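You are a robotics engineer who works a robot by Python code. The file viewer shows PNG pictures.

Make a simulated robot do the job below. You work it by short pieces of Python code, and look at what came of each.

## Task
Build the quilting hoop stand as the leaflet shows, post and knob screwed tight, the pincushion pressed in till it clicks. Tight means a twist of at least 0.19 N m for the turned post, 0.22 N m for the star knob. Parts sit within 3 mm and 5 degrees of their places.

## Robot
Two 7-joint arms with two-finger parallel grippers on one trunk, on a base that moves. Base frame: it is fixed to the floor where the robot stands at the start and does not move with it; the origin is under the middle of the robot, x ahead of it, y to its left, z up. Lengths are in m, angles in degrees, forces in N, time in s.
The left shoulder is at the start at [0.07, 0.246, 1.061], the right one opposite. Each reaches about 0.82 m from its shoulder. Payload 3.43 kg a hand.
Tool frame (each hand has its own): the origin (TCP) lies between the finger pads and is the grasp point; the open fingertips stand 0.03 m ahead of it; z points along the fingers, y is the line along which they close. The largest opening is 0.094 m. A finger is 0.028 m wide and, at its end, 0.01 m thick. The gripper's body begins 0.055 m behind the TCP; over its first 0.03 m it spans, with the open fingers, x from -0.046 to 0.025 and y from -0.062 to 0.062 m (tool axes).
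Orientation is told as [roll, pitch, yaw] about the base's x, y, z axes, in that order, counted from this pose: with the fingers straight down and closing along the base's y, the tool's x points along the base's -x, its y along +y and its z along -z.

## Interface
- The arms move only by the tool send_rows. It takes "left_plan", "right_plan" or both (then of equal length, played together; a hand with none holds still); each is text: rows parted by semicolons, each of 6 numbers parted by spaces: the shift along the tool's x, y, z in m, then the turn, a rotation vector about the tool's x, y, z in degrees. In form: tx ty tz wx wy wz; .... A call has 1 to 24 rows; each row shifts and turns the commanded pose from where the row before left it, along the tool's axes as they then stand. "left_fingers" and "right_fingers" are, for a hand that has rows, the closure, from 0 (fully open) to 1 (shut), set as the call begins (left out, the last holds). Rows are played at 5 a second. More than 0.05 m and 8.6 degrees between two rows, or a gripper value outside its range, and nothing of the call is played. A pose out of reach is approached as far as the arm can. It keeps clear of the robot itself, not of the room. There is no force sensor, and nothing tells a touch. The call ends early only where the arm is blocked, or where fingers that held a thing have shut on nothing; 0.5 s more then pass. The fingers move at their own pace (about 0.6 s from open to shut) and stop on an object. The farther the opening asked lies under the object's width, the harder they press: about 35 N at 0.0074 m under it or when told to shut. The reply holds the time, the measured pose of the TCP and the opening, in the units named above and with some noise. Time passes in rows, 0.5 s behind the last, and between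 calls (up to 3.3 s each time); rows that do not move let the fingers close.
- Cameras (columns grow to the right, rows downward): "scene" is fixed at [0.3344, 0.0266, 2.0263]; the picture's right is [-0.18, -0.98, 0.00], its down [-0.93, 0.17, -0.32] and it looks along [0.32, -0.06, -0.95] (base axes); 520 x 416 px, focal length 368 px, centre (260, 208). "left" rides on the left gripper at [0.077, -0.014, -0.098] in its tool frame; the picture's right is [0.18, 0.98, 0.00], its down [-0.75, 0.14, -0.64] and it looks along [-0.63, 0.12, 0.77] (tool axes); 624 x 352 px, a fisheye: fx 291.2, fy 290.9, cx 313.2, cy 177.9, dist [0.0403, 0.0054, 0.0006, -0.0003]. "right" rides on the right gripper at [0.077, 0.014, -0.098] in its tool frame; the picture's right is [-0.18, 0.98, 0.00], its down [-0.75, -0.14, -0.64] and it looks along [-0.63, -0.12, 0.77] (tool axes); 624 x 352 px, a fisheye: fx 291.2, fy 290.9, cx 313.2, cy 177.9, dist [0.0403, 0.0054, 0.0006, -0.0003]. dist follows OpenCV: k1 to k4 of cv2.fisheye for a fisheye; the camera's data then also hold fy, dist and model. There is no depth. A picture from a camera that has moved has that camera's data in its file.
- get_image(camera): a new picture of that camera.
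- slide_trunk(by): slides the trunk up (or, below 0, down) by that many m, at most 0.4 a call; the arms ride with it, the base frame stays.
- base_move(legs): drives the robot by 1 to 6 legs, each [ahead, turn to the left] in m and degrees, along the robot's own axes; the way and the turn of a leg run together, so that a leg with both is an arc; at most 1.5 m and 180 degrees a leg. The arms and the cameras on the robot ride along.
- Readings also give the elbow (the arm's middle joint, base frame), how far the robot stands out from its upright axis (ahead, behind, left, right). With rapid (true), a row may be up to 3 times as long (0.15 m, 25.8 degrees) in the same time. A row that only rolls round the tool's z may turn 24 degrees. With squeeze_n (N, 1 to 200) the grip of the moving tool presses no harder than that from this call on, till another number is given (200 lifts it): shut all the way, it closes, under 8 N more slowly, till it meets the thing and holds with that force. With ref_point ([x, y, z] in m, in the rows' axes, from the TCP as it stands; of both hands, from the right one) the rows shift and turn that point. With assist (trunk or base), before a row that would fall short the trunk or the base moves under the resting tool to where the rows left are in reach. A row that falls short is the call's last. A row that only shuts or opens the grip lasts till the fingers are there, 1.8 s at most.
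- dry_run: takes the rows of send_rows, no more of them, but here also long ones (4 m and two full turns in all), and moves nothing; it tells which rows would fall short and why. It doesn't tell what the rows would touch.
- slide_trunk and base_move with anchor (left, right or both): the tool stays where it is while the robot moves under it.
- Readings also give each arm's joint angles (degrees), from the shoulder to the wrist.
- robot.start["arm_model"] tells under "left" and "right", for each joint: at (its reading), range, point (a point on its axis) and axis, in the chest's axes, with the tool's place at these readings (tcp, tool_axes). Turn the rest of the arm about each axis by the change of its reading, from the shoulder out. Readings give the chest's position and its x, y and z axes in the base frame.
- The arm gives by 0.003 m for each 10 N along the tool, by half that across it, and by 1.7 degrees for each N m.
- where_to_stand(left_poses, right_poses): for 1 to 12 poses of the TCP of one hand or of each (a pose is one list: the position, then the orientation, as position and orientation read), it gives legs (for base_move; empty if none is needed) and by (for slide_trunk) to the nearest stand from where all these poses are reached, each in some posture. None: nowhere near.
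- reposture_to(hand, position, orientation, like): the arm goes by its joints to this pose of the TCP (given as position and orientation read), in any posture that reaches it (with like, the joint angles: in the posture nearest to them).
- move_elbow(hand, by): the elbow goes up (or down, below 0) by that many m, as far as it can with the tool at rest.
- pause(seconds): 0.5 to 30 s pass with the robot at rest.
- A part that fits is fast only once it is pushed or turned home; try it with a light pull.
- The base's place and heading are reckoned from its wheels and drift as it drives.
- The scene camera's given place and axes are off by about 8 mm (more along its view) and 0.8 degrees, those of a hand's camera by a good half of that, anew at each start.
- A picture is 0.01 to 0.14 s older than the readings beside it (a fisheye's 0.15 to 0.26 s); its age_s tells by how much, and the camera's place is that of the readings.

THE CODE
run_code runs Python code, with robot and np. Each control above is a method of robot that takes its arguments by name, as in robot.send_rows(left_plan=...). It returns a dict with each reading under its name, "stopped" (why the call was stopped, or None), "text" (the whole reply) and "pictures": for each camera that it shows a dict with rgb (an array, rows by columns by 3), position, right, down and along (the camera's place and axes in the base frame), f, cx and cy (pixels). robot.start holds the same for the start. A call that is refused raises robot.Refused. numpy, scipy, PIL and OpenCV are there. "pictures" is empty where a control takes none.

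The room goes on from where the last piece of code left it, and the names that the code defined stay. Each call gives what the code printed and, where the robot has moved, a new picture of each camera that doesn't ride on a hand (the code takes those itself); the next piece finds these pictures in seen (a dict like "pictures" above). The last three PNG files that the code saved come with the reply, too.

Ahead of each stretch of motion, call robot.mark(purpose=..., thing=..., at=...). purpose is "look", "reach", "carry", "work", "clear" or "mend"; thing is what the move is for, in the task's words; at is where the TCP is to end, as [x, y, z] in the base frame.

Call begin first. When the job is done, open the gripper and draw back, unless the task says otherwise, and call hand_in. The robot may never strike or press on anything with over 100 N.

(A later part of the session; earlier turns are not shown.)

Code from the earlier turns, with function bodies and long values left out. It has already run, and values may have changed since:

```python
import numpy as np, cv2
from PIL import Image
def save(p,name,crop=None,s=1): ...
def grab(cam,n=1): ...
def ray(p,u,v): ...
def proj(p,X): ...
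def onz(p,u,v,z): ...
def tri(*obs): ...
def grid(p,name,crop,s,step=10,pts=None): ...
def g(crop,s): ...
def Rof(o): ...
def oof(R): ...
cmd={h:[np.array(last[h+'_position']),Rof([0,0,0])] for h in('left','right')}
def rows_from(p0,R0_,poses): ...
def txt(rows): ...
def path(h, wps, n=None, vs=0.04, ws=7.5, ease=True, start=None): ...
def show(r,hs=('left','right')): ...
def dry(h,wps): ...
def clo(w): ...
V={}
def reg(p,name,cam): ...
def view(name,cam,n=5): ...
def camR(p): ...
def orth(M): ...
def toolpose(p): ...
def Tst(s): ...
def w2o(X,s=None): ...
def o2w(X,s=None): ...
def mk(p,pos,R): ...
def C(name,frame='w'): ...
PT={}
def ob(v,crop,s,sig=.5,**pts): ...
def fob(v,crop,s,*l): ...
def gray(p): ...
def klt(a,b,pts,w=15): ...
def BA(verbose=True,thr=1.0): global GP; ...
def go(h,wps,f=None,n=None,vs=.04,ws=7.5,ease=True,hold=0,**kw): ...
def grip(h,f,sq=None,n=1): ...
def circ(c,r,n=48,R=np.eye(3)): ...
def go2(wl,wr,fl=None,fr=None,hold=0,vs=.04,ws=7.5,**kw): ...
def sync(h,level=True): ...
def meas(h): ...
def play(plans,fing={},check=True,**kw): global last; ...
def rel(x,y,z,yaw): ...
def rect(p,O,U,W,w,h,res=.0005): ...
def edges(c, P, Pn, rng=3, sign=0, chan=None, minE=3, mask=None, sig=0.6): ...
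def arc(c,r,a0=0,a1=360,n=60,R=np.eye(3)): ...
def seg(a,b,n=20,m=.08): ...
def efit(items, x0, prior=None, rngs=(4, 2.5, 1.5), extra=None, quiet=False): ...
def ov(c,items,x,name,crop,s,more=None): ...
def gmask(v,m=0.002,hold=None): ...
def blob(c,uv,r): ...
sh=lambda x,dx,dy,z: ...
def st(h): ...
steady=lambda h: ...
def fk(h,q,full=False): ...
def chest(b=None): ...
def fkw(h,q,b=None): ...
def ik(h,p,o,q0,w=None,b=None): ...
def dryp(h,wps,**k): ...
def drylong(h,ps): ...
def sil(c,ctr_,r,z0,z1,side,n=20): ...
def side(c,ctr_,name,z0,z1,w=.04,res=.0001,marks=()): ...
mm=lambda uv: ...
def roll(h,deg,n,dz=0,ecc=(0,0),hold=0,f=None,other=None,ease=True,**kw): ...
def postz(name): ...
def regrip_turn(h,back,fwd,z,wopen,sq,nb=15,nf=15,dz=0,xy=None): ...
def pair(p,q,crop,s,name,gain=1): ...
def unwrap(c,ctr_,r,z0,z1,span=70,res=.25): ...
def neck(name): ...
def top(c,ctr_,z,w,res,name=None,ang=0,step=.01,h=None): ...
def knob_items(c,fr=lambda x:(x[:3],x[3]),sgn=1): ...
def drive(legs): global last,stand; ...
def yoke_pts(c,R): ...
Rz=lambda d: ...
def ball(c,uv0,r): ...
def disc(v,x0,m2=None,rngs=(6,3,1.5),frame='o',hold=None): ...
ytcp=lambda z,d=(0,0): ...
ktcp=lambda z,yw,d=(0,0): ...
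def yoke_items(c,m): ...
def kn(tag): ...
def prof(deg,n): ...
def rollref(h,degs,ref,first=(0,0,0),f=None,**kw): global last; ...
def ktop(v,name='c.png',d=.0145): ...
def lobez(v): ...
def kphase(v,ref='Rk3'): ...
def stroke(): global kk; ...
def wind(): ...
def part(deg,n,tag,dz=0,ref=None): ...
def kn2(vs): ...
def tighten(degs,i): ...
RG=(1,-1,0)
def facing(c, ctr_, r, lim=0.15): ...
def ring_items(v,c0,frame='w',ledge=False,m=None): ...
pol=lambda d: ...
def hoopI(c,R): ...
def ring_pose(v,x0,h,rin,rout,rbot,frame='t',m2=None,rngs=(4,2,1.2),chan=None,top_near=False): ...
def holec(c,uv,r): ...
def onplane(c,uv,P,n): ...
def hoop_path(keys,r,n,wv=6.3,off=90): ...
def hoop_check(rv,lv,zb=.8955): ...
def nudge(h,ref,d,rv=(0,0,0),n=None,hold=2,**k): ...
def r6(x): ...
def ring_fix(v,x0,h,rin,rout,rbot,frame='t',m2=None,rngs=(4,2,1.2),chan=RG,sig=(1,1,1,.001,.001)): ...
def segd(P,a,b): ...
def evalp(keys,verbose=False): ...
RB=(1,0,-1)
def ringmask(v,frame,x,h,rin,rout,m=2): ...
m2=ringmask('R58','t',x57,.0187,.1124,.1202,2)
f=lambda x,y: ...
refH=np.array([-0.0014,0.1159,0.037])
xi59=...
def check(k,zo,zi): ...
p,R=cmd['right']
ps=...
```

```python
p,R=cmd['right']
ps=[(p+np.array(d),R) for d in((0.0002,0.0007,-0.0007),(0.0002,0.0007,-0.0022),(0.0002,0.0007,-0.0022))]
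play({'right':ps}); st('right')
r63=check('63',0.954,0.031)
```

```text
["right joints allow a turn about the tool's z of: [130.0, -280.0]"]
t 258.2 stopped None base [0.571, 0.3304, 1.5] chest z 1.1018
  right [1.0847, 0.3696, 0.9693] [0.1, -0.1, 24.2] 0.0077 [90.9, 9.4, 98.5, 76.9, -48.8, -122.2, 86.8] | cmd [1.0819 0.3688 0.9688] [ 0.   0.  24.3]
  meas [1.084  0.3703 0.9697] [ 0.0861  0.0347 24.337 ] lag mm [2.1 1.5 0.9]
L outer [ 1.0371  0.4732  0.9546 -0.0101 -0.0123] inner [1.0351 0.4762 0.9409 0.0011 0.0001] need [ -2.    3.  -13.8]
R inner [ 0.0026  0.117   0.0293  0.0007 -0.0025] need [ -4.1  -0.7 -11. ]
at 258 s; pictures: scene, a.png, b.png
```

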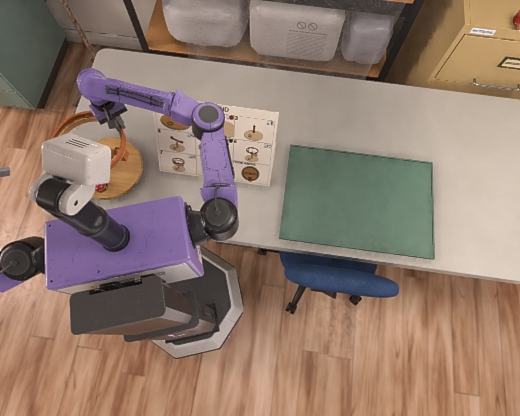

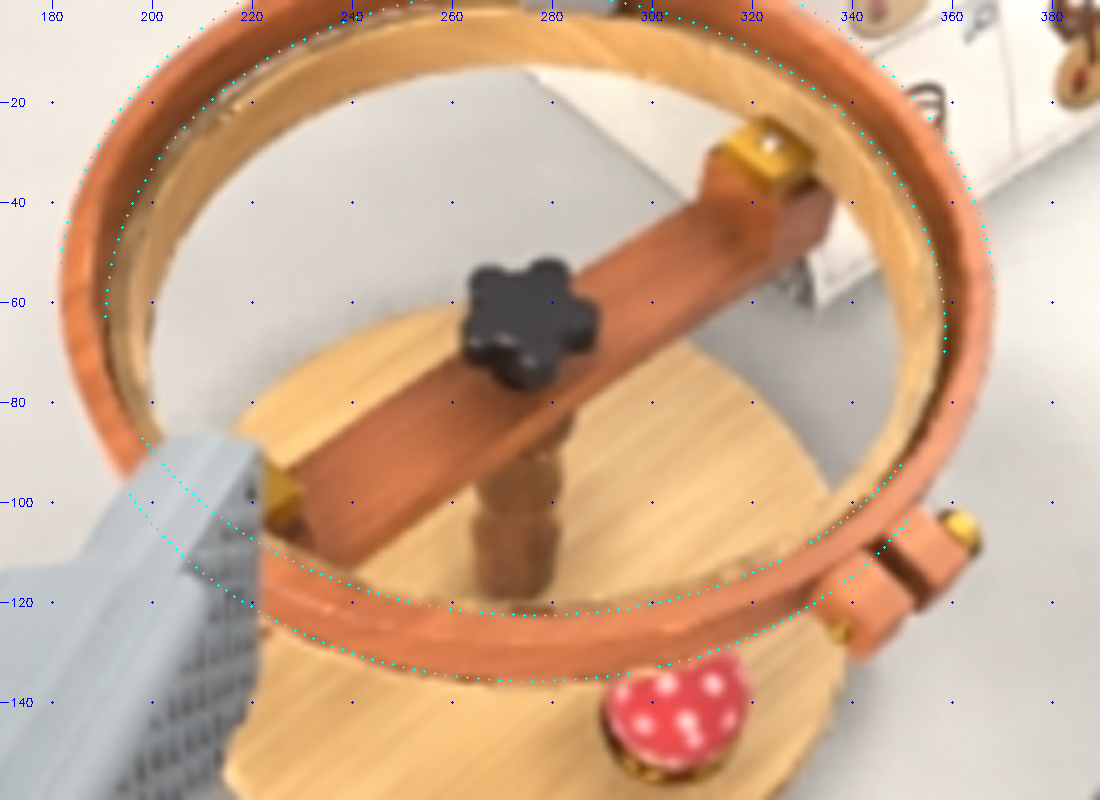

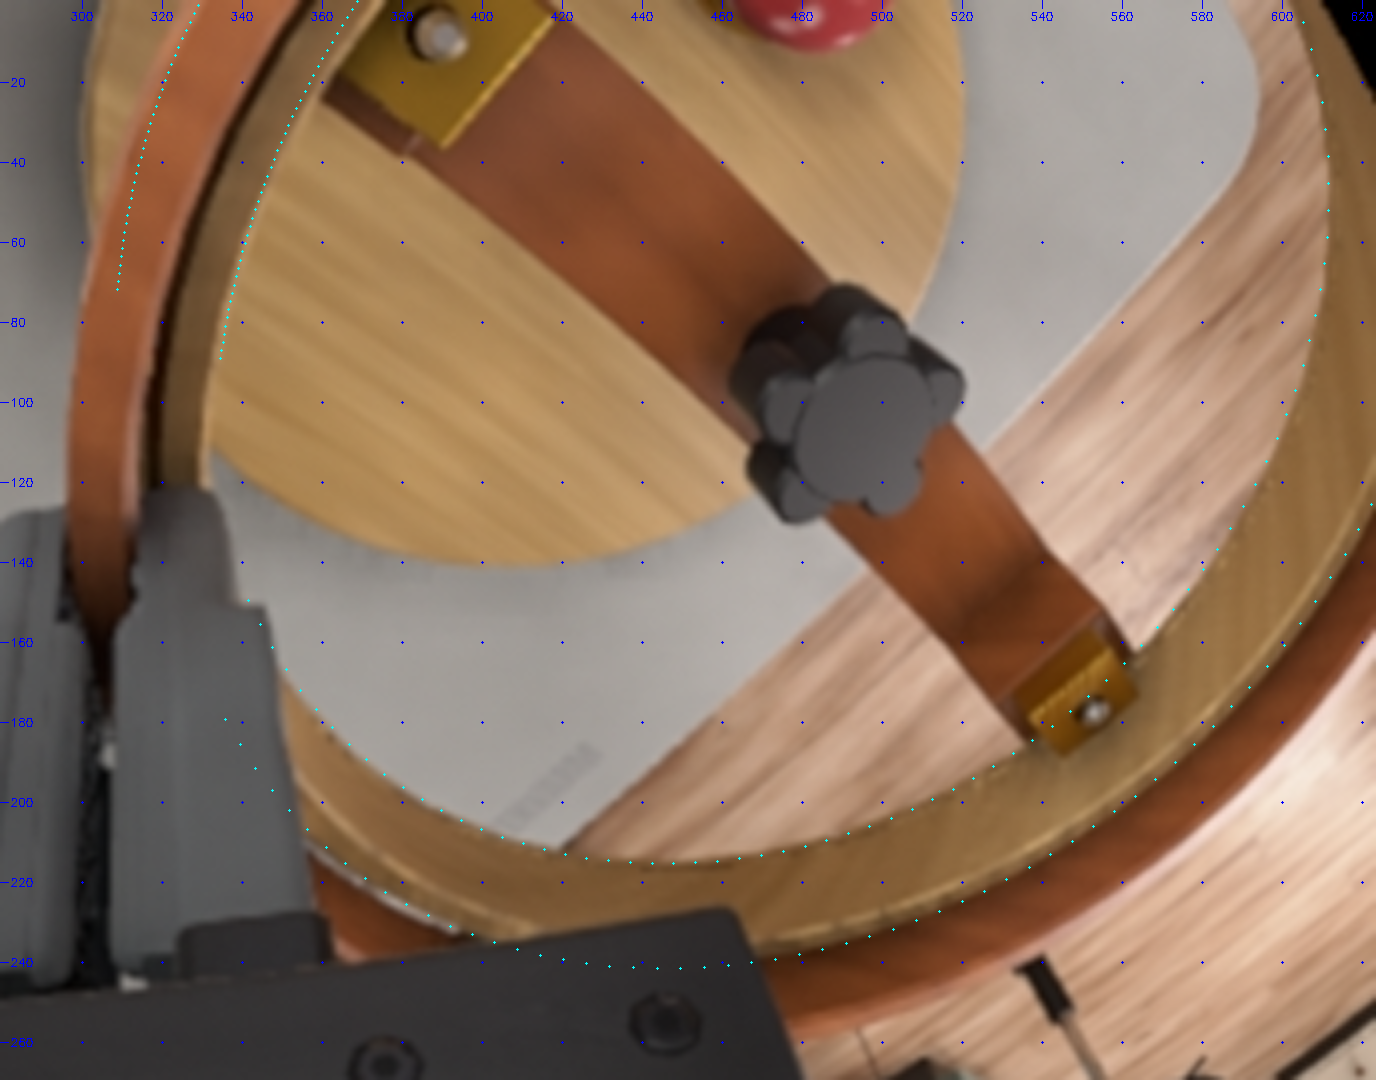

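```python
p,R=cmd['right']
robot.mark(purpose='clear',thing='outer hoop',at=[float(x) for x in p+[0,0,0.06]])
ps=[(p+np.array([0,0,dz]),R) for dz in(0.001,0.002,0.003,0.004)]
play({'right':ps},{'right':clo(0.017)}); st('right')
r64=check('64',0.941,0.035)
```

```text
["right joints allow a turn about the tool's z of: [130.0, -280.0]"]
t 259.2 stopped None base [0.571, 0.3304, 1.5] chest z 1.1018
  right [1.0823, 0.3696, 0.974] [0.1, 0.1, 24.2] 0.0169 [91.4, 9.4, 98.4, 76.9, -48.2, -122.4, 87.0] | cmd [1.0819 0.3688 0.9728] [ 0.   0.  24.3]
  meas [1.0832 0.3701 0.9729] [ 0.0799  0.0277 24.375 ] lag mm [1.3 1.3 0.1]
L outer [ 1.0366  0.4762  0.94   -0.0033  0.0031] inner [1.0369 0.4755 0.9405 0.0037 0.001 ] need [ 0.3 -0.7  0.5]
R inner [-0.0014  0.1171  0.0319  0.0007 -0.0024] need [ -0.5   1.1 -13.6]
at 259 s; pictures: scene, a.png, b.png
```

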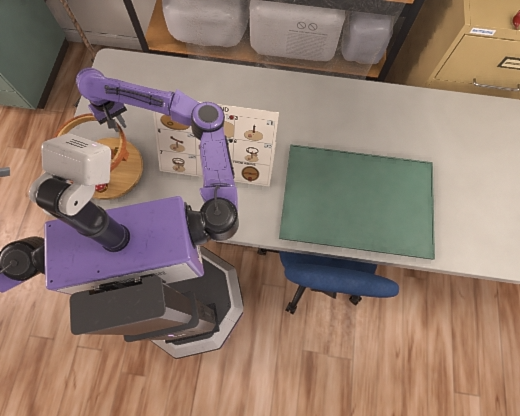

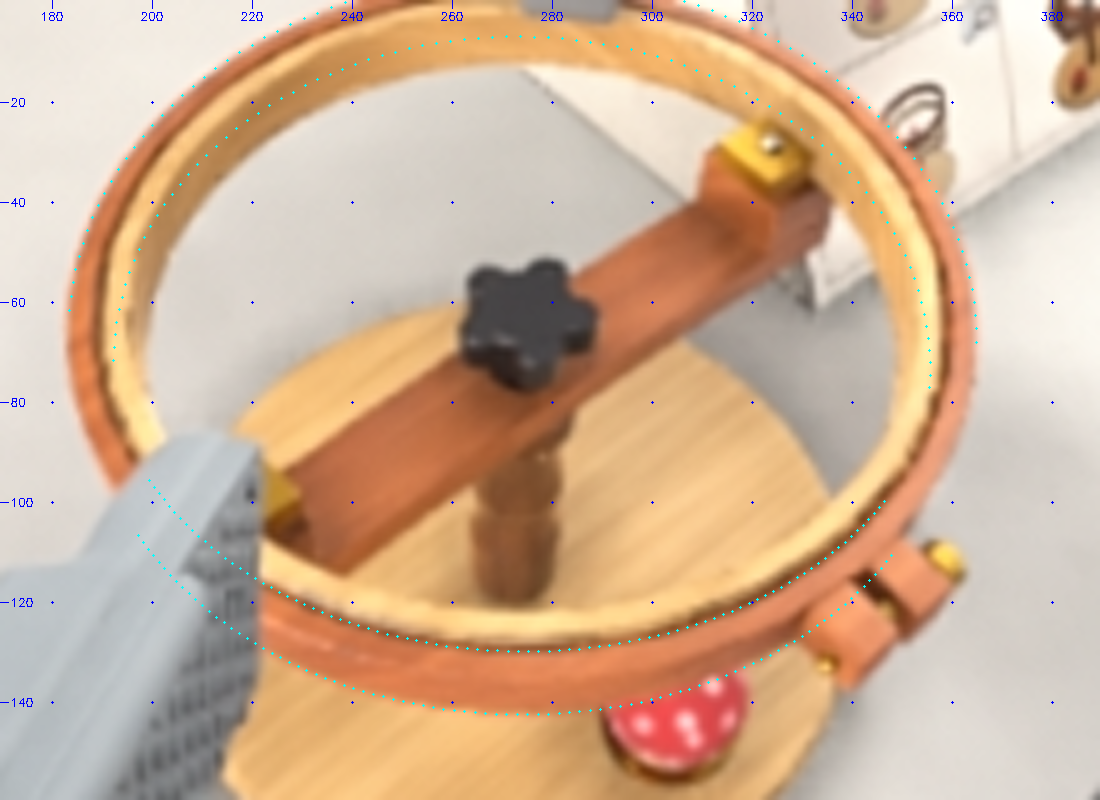

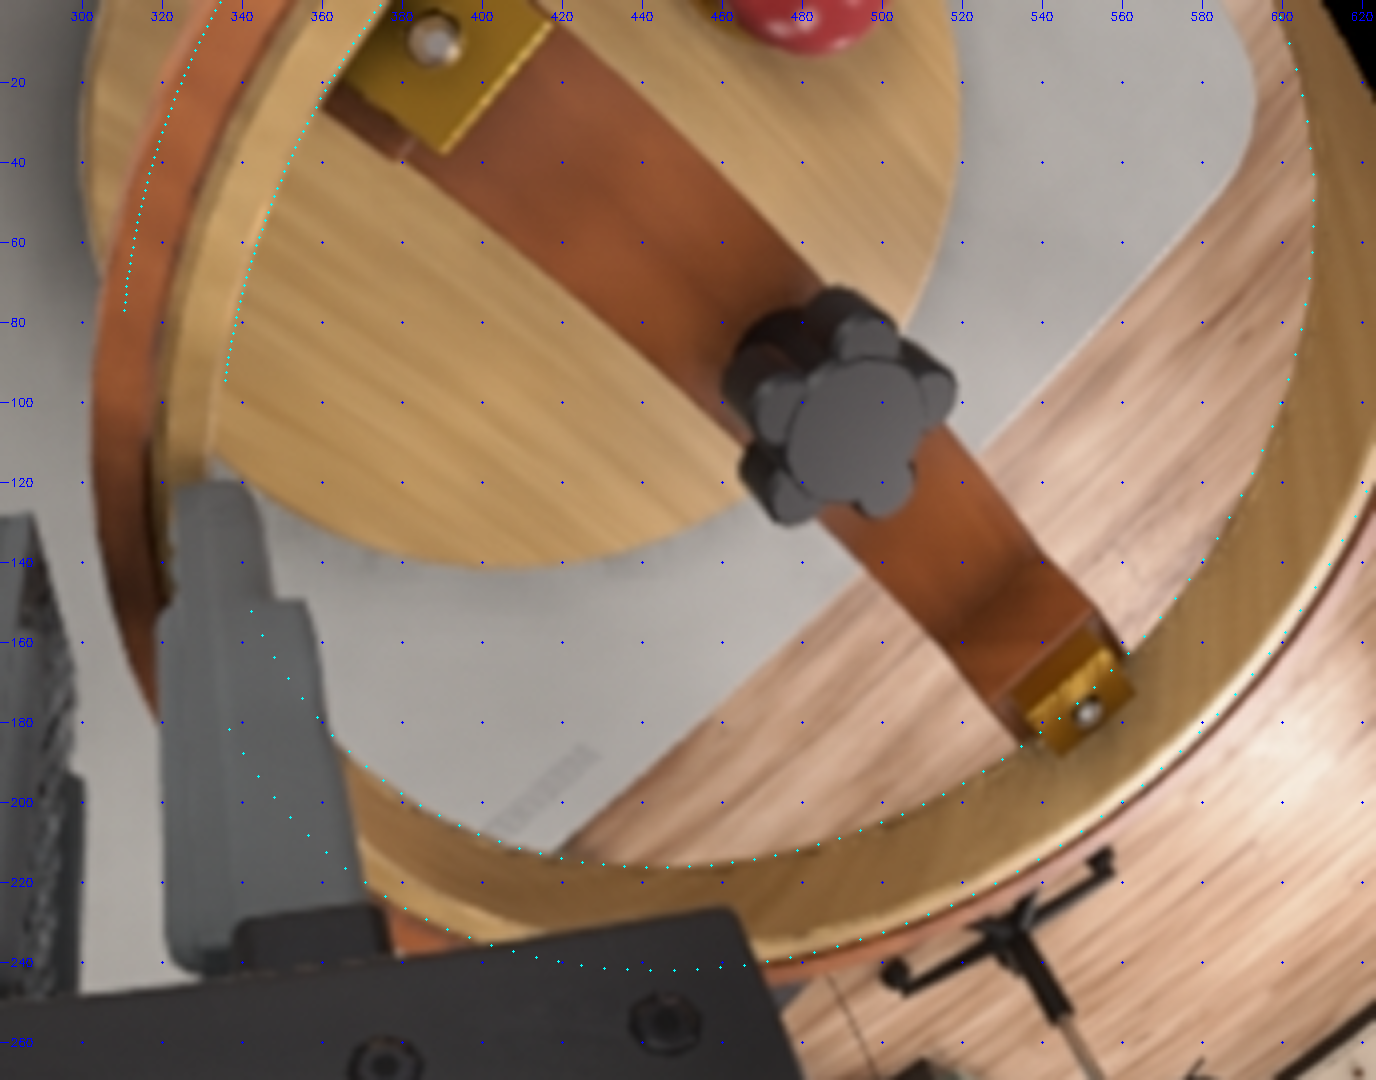

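```python
p,R=cmd['right']; pe=np.array([1.045,0.31,1.12])
robot.mark(purpose='clear',thing='outer hoop',at=[float(x) for x in pe])
go('right',[(p+[0,0,0.05],R),(pe,R)],f=0.0,hold=1)
view('R65','right'); view('L65','left'); view('S65','scene',8)
grid(V['R65'],'a.png',(0,0,624,352),2,step=0); grid(V['L65'],'b.png',(160,0,400,200),5,step=0)
print(list(V))
```

```text
["right joints allow a turn about the tool's z of: [140.0, -290.0]"]
t 261.1 stopped None base [0.571, 0.3304, 1.5] chest z 1.1003
  right [1.046, 0.311, 1.1206] [0.1, 0.2, 24.2] 0.0938 [111.0, 19.0, 98.2, 83.1, -20.3, -135.8, 96.4] | cmd [1.045 0.31  1.12 ] [ 0.   0.  24.3]
['S0', 'L0', 'R0', 'R1', 'L1', 'R2', 'R2b', 'R3', 'L2', 'R4', 'L3', 'L4', 'L5', 'L6', 'R5', 'S1', 'L7', 'R6', 'L8', 'R7', 'L9', 'R8', 'L10', 'L11', 'R9', 'L12', 'L13', 'R10', 'L14', 'R11', 'L15', 'R12', 'L16', 'L17', 'R13', 'L18', 'R14', 'L19', 'R15', 'L20', 'R16', 'R17', 'L21', 'R18', 'L22', 'L23', 'L24', 'L25', 'R20', 'L26', 'R21', 'R22', 'R23', 'L27', 'R24', 'L28', 'R25', 'L29', 'R26', 'L30', 'R27', 'L31', 'R28', 'L32', 'R29', 'L33', 'R30', 'L34', 'L35', 'R31', 'L36', 'R32', 'R33', 'R34', 'R35', 'L37', 'Lk0', 'Rk0', 'Lk1', 'Rk1', 'Lk2', 'Rk2', 'Lk3', 'Rk3', 'Re4', 'Lk4', 'Rk4', 'Re5', 'Lk5', 'Rk5', 'Re6', 'Le6', 'Lk6', 'Rk6', 'Rp7a', 'Lp7a', 'Rt0', 'Lt0', 'Rt1', 'Lt1', 'Rt2', 'Lt2', 'Rt3', 'Lt3', 'Rt4', 'Lt4', 'Rt5', 'Lt5', 'R40', 'L40', 'R41', 'R42', 'R43', 'L43', 'R44', 'L44', 'R45', 'L45', 'R46', 'L46', 'S50', 'R50', 'L50', 'S51', 'R52', 'L52', 'S52', 'R53', 'S53', 'R54', 'R55', 'R56', 'S56', 'R57', 'R58', 'L58', 'S58', 'R59', 'L59', 'R60', 'L60', 'R61', 'L61', 'R62', 'L62', 'R63', 'L63', 'R64', 'L64', 'R65', 'L65', 'S65']
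at 261 s; pictures: scene, a.png, b.png
```

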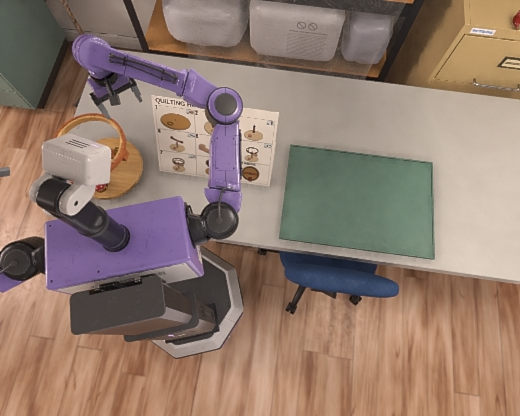

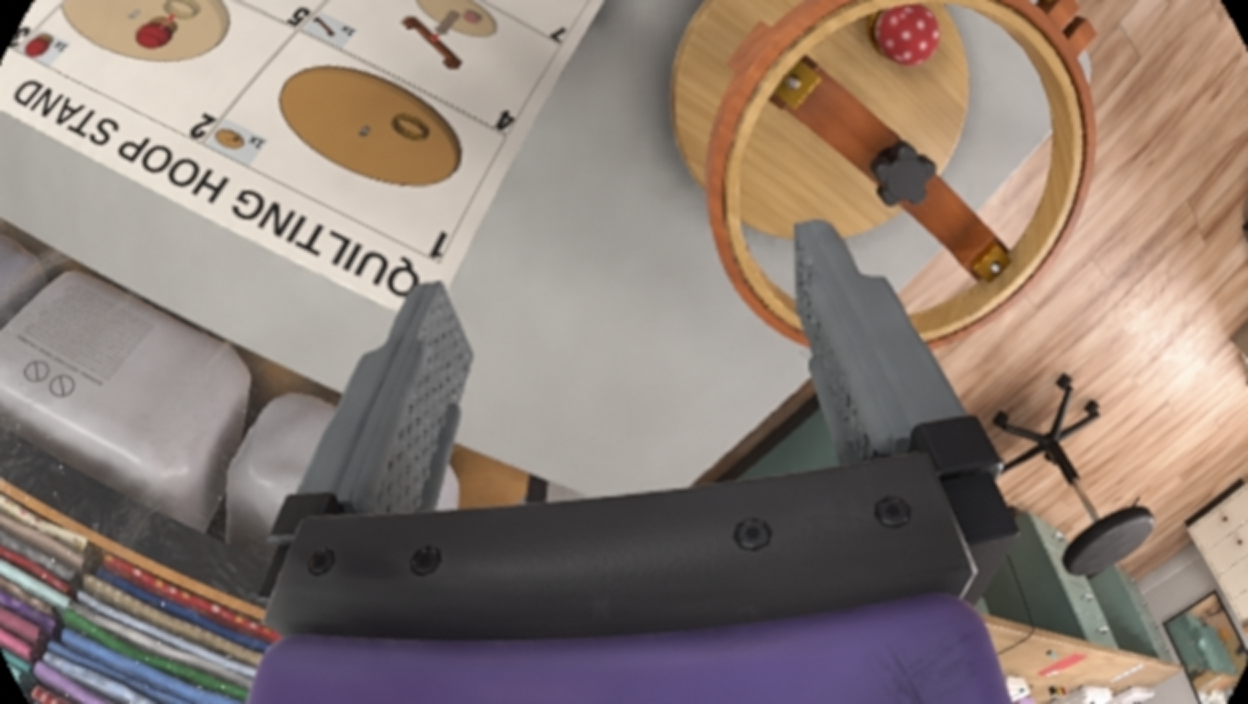

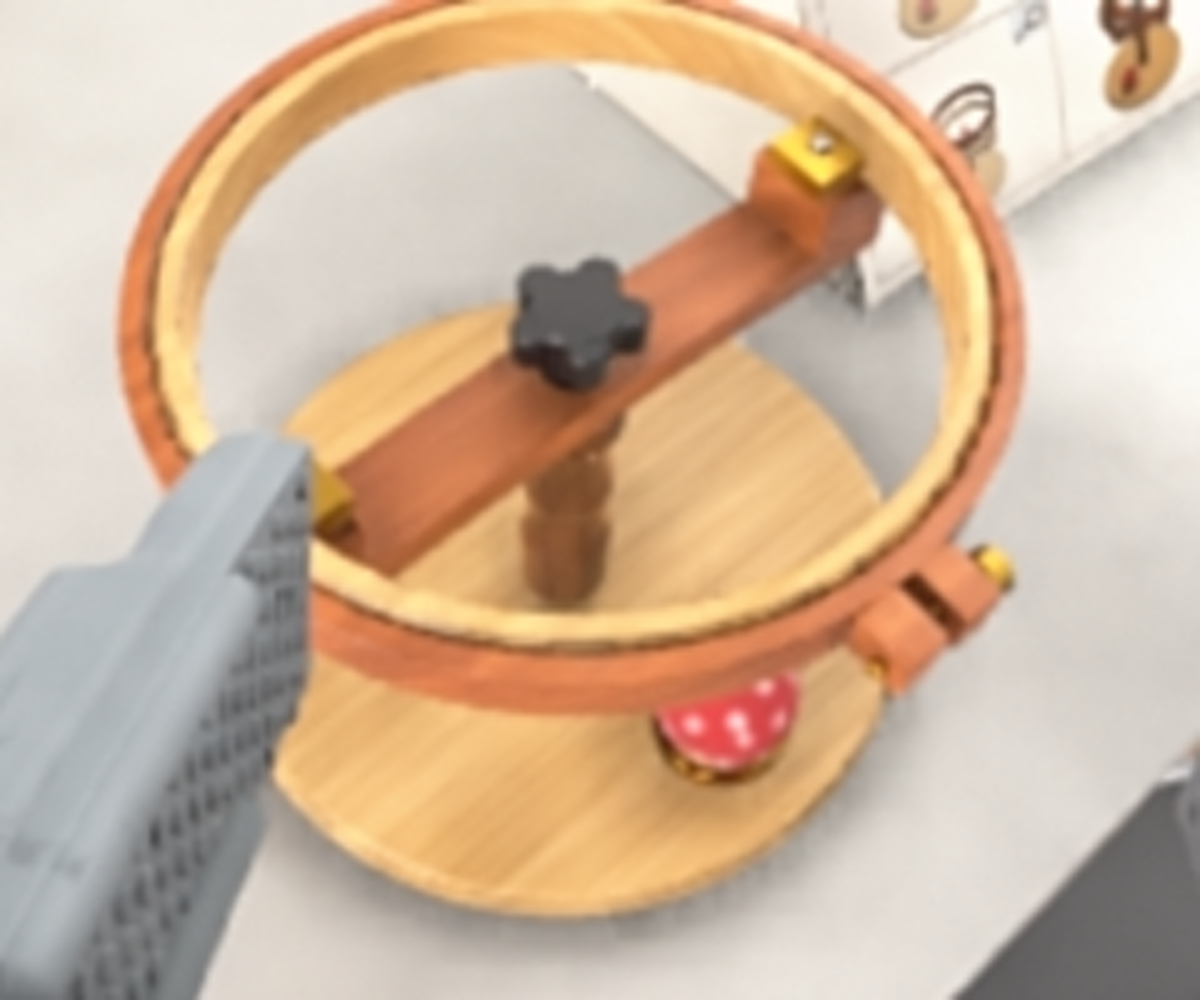

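```python
cl=C('L65','o'); cr=C('R65','o')
f=lambda x,y:(160+(x+.5)/5-.5,(y+.5)/5-.5); g2=lambda x,y:((x+.5)/2-.5,(y+.5)/2-.5)
xo65,it=ring_fix('L65',[1.0370,0.4757,0.9405,0,0],0.0187,0.1124,0.1202,0.1202,frame='o',rngs=(2,1.2),chan=RG,sig=(1,1,1,.01,.01))
for nm,xy in (('gap in',(912,580)),('gap out',(957,624))):
    X=np.array(onz(cl,*f(*xy),xo65[2]-0.001)).ravel()-xo65[:3]; print(nm,np.hypot(*X[:2]).round(4),np.degrees(np.arctan2(X[1],X[0])).round(1))
kn=tri((cl,*f(578,312)),(cr,*g2(907,175)))[0]; cu=tri((cl,*f(728,712)),(cr,*g2(908,34)))[0]
print('knob',kn,'cushion',cu,'bearing',np.degrees(np.arctan2(*(cu-kn)[1::-1])).round(1))
a=top(cl,xo65,0.94,0.15,0.0005,None,ang=70.5+180,step=0.03); b=top(cr,xo65,0.939,0.15,0.0005,None,ang=70.5+180,step=0.03)
Image.fromarray(np.hstack([a,b])).save('a.png')
Image.fromarray(np.hstack([V['S0']['rgb'],V['S65']['rgb']])).resize((1560,624)).save('b.png')
# best stored view of the leaflet's last row
BL,BR,TL=PT['leafBL'],PT['leafBR'],PT['leafTL']; ex=(BR-BL)/np.linalg.norm(BR-BL); ey=(BL-TL)/np.linalg.norm(BL-TL)
ims=[]
for u0 in (0.0,0.139,0.278):
    o=BL-0.10*ey+u0*ex; Cn=np.array([o,o+.14*ex,o+.14*ex+.1*ey,o+.1*ey]); sc=[]
    for v in V:
        if V[v]['cam']=='scene': continue
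        uv=proj(C(v),np.vstack([Cn,Cn.mean(0)]))
        if (uv>0).all() and (uv[:,0]<624).all() and (uv[:,1]<352).all() and gmask(v)(uv).all(): sc.append((cv2.contourArea(uv[:4].astype(np.float32)),v))
    sc.sort(reverse=True); print(sc[:3])
    ims.append(np.vstack([rect(C(v),o,ex,ey,.14,.1,.0003) for _,v in sc[:2]]))
Image.fromarray(np.hstack(ims)).save('c.png')
```

```text
fit [ 1.0362  0.4769  0.9408 -0.006  -0.0057] rms [(69, 0.2), (27, 1.73), (52, 0.79), (58, 0.23)]
fit [ 1.0362  0.4769  0.9406 -0.0032 -0.0056] rms [(69, 0.2), (14, 0.74), (47, 0.24), (58, 0.13)]
gap in 0.1215 160.3
gap out 0.1368 160.3
knob [1.0351 0.4756 0.9199] cushion [0.9583 0.5052 0.7885] bearing 158.9
[(5597.477178243222, 'R9'), (5583.168158329558, 'R8'), (5582.255004604231, 'R7')]
[(6455.033690035954, 'R8'), (6453.253331909742, 'R9'), (6429.44501786711, 'R7')]
[(6440.839084697072, 'R28'), (6354.099353250116, 'R23'), (5592.297794122511, 'R8')]
at 261 s; pictures: a.png, b.png, c.png
```

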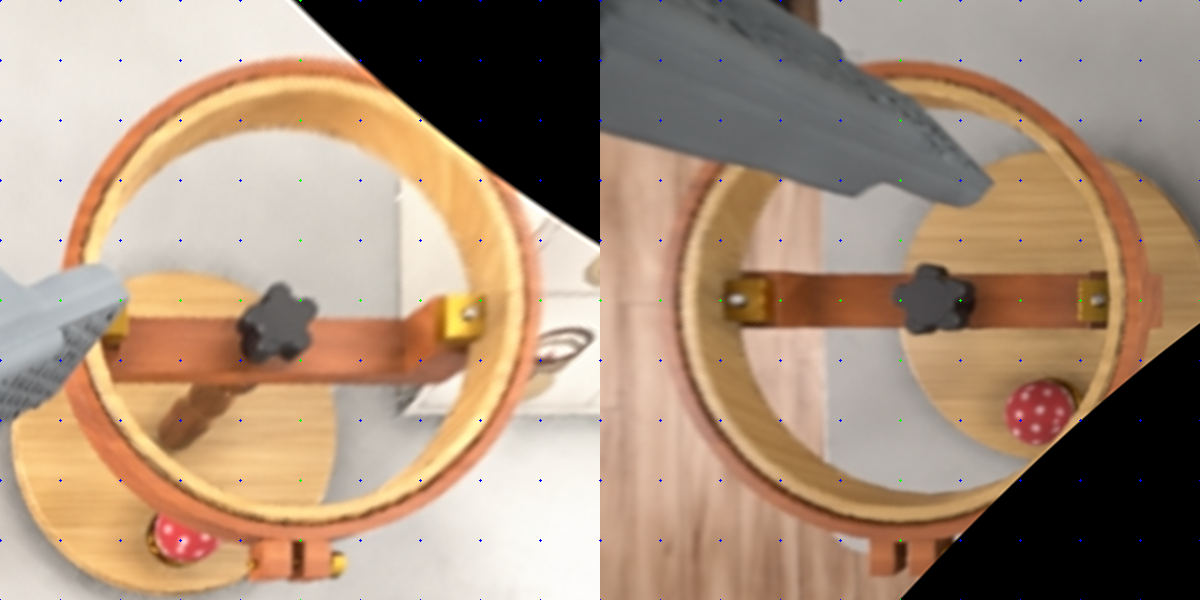

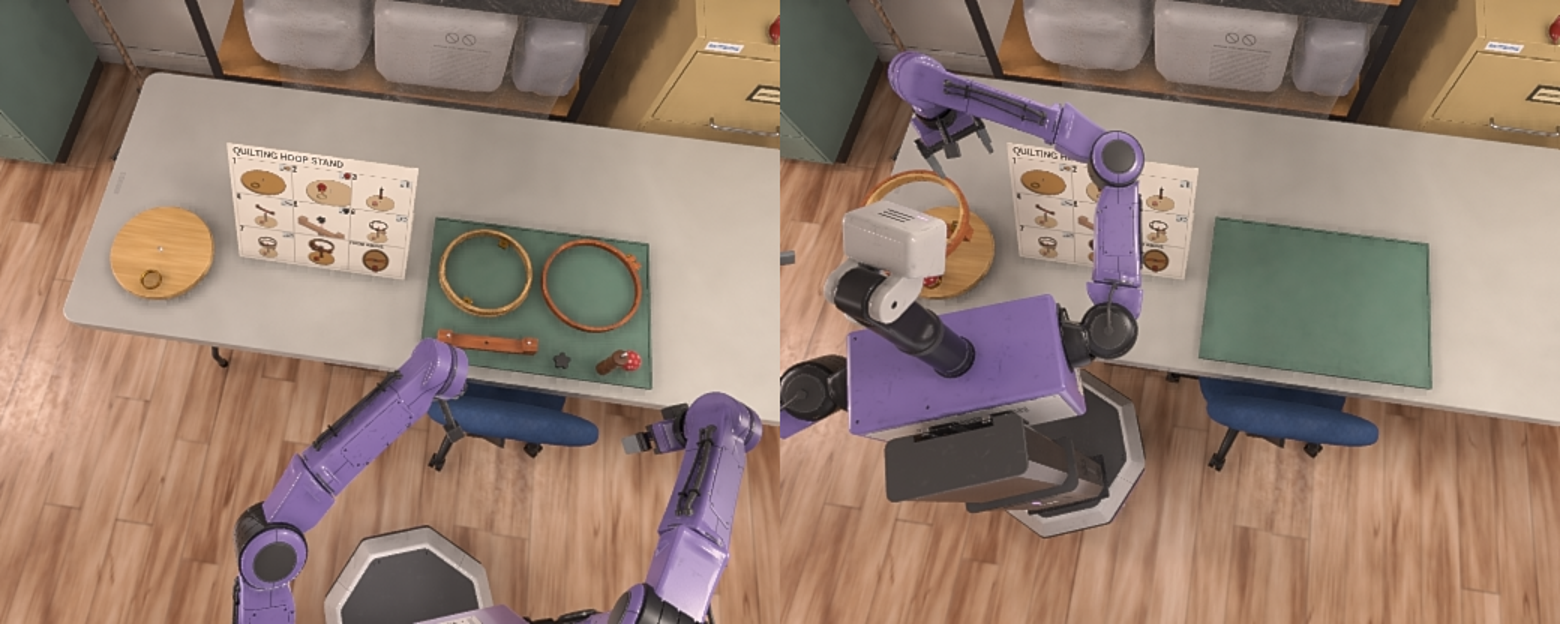

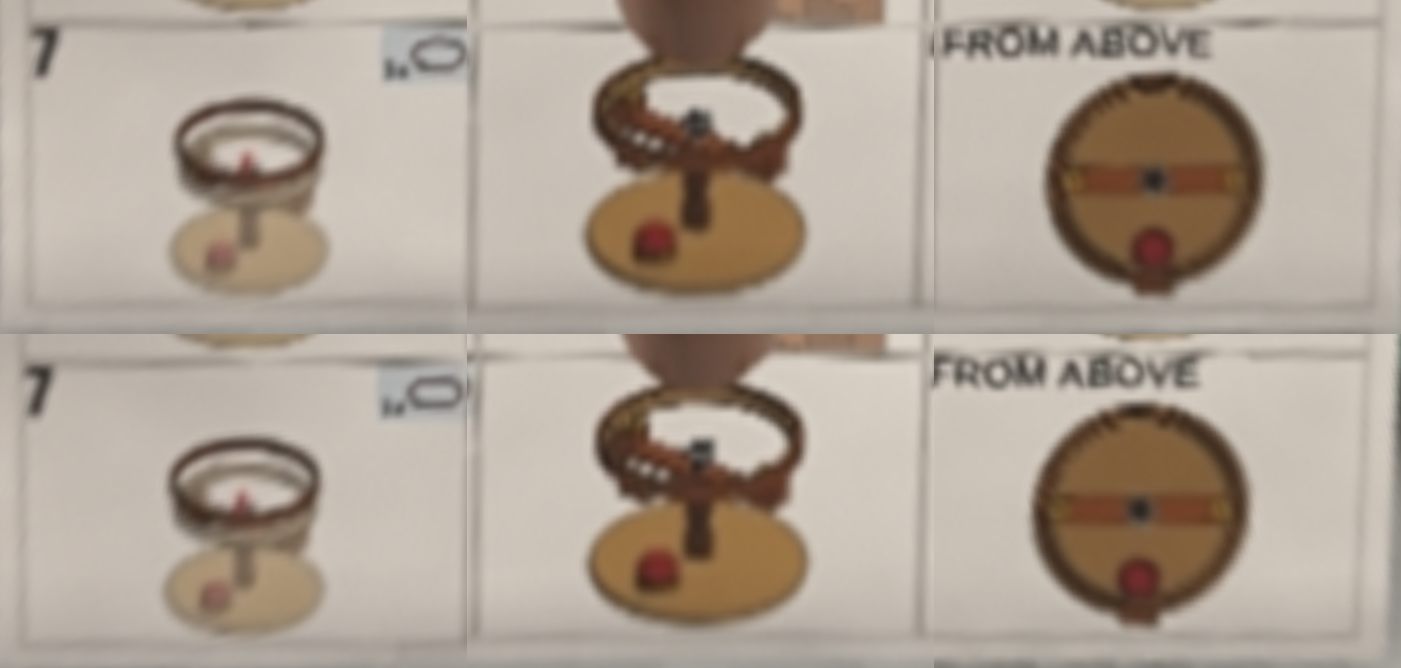

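Request:
hand_in()

```text
Handed in.
```

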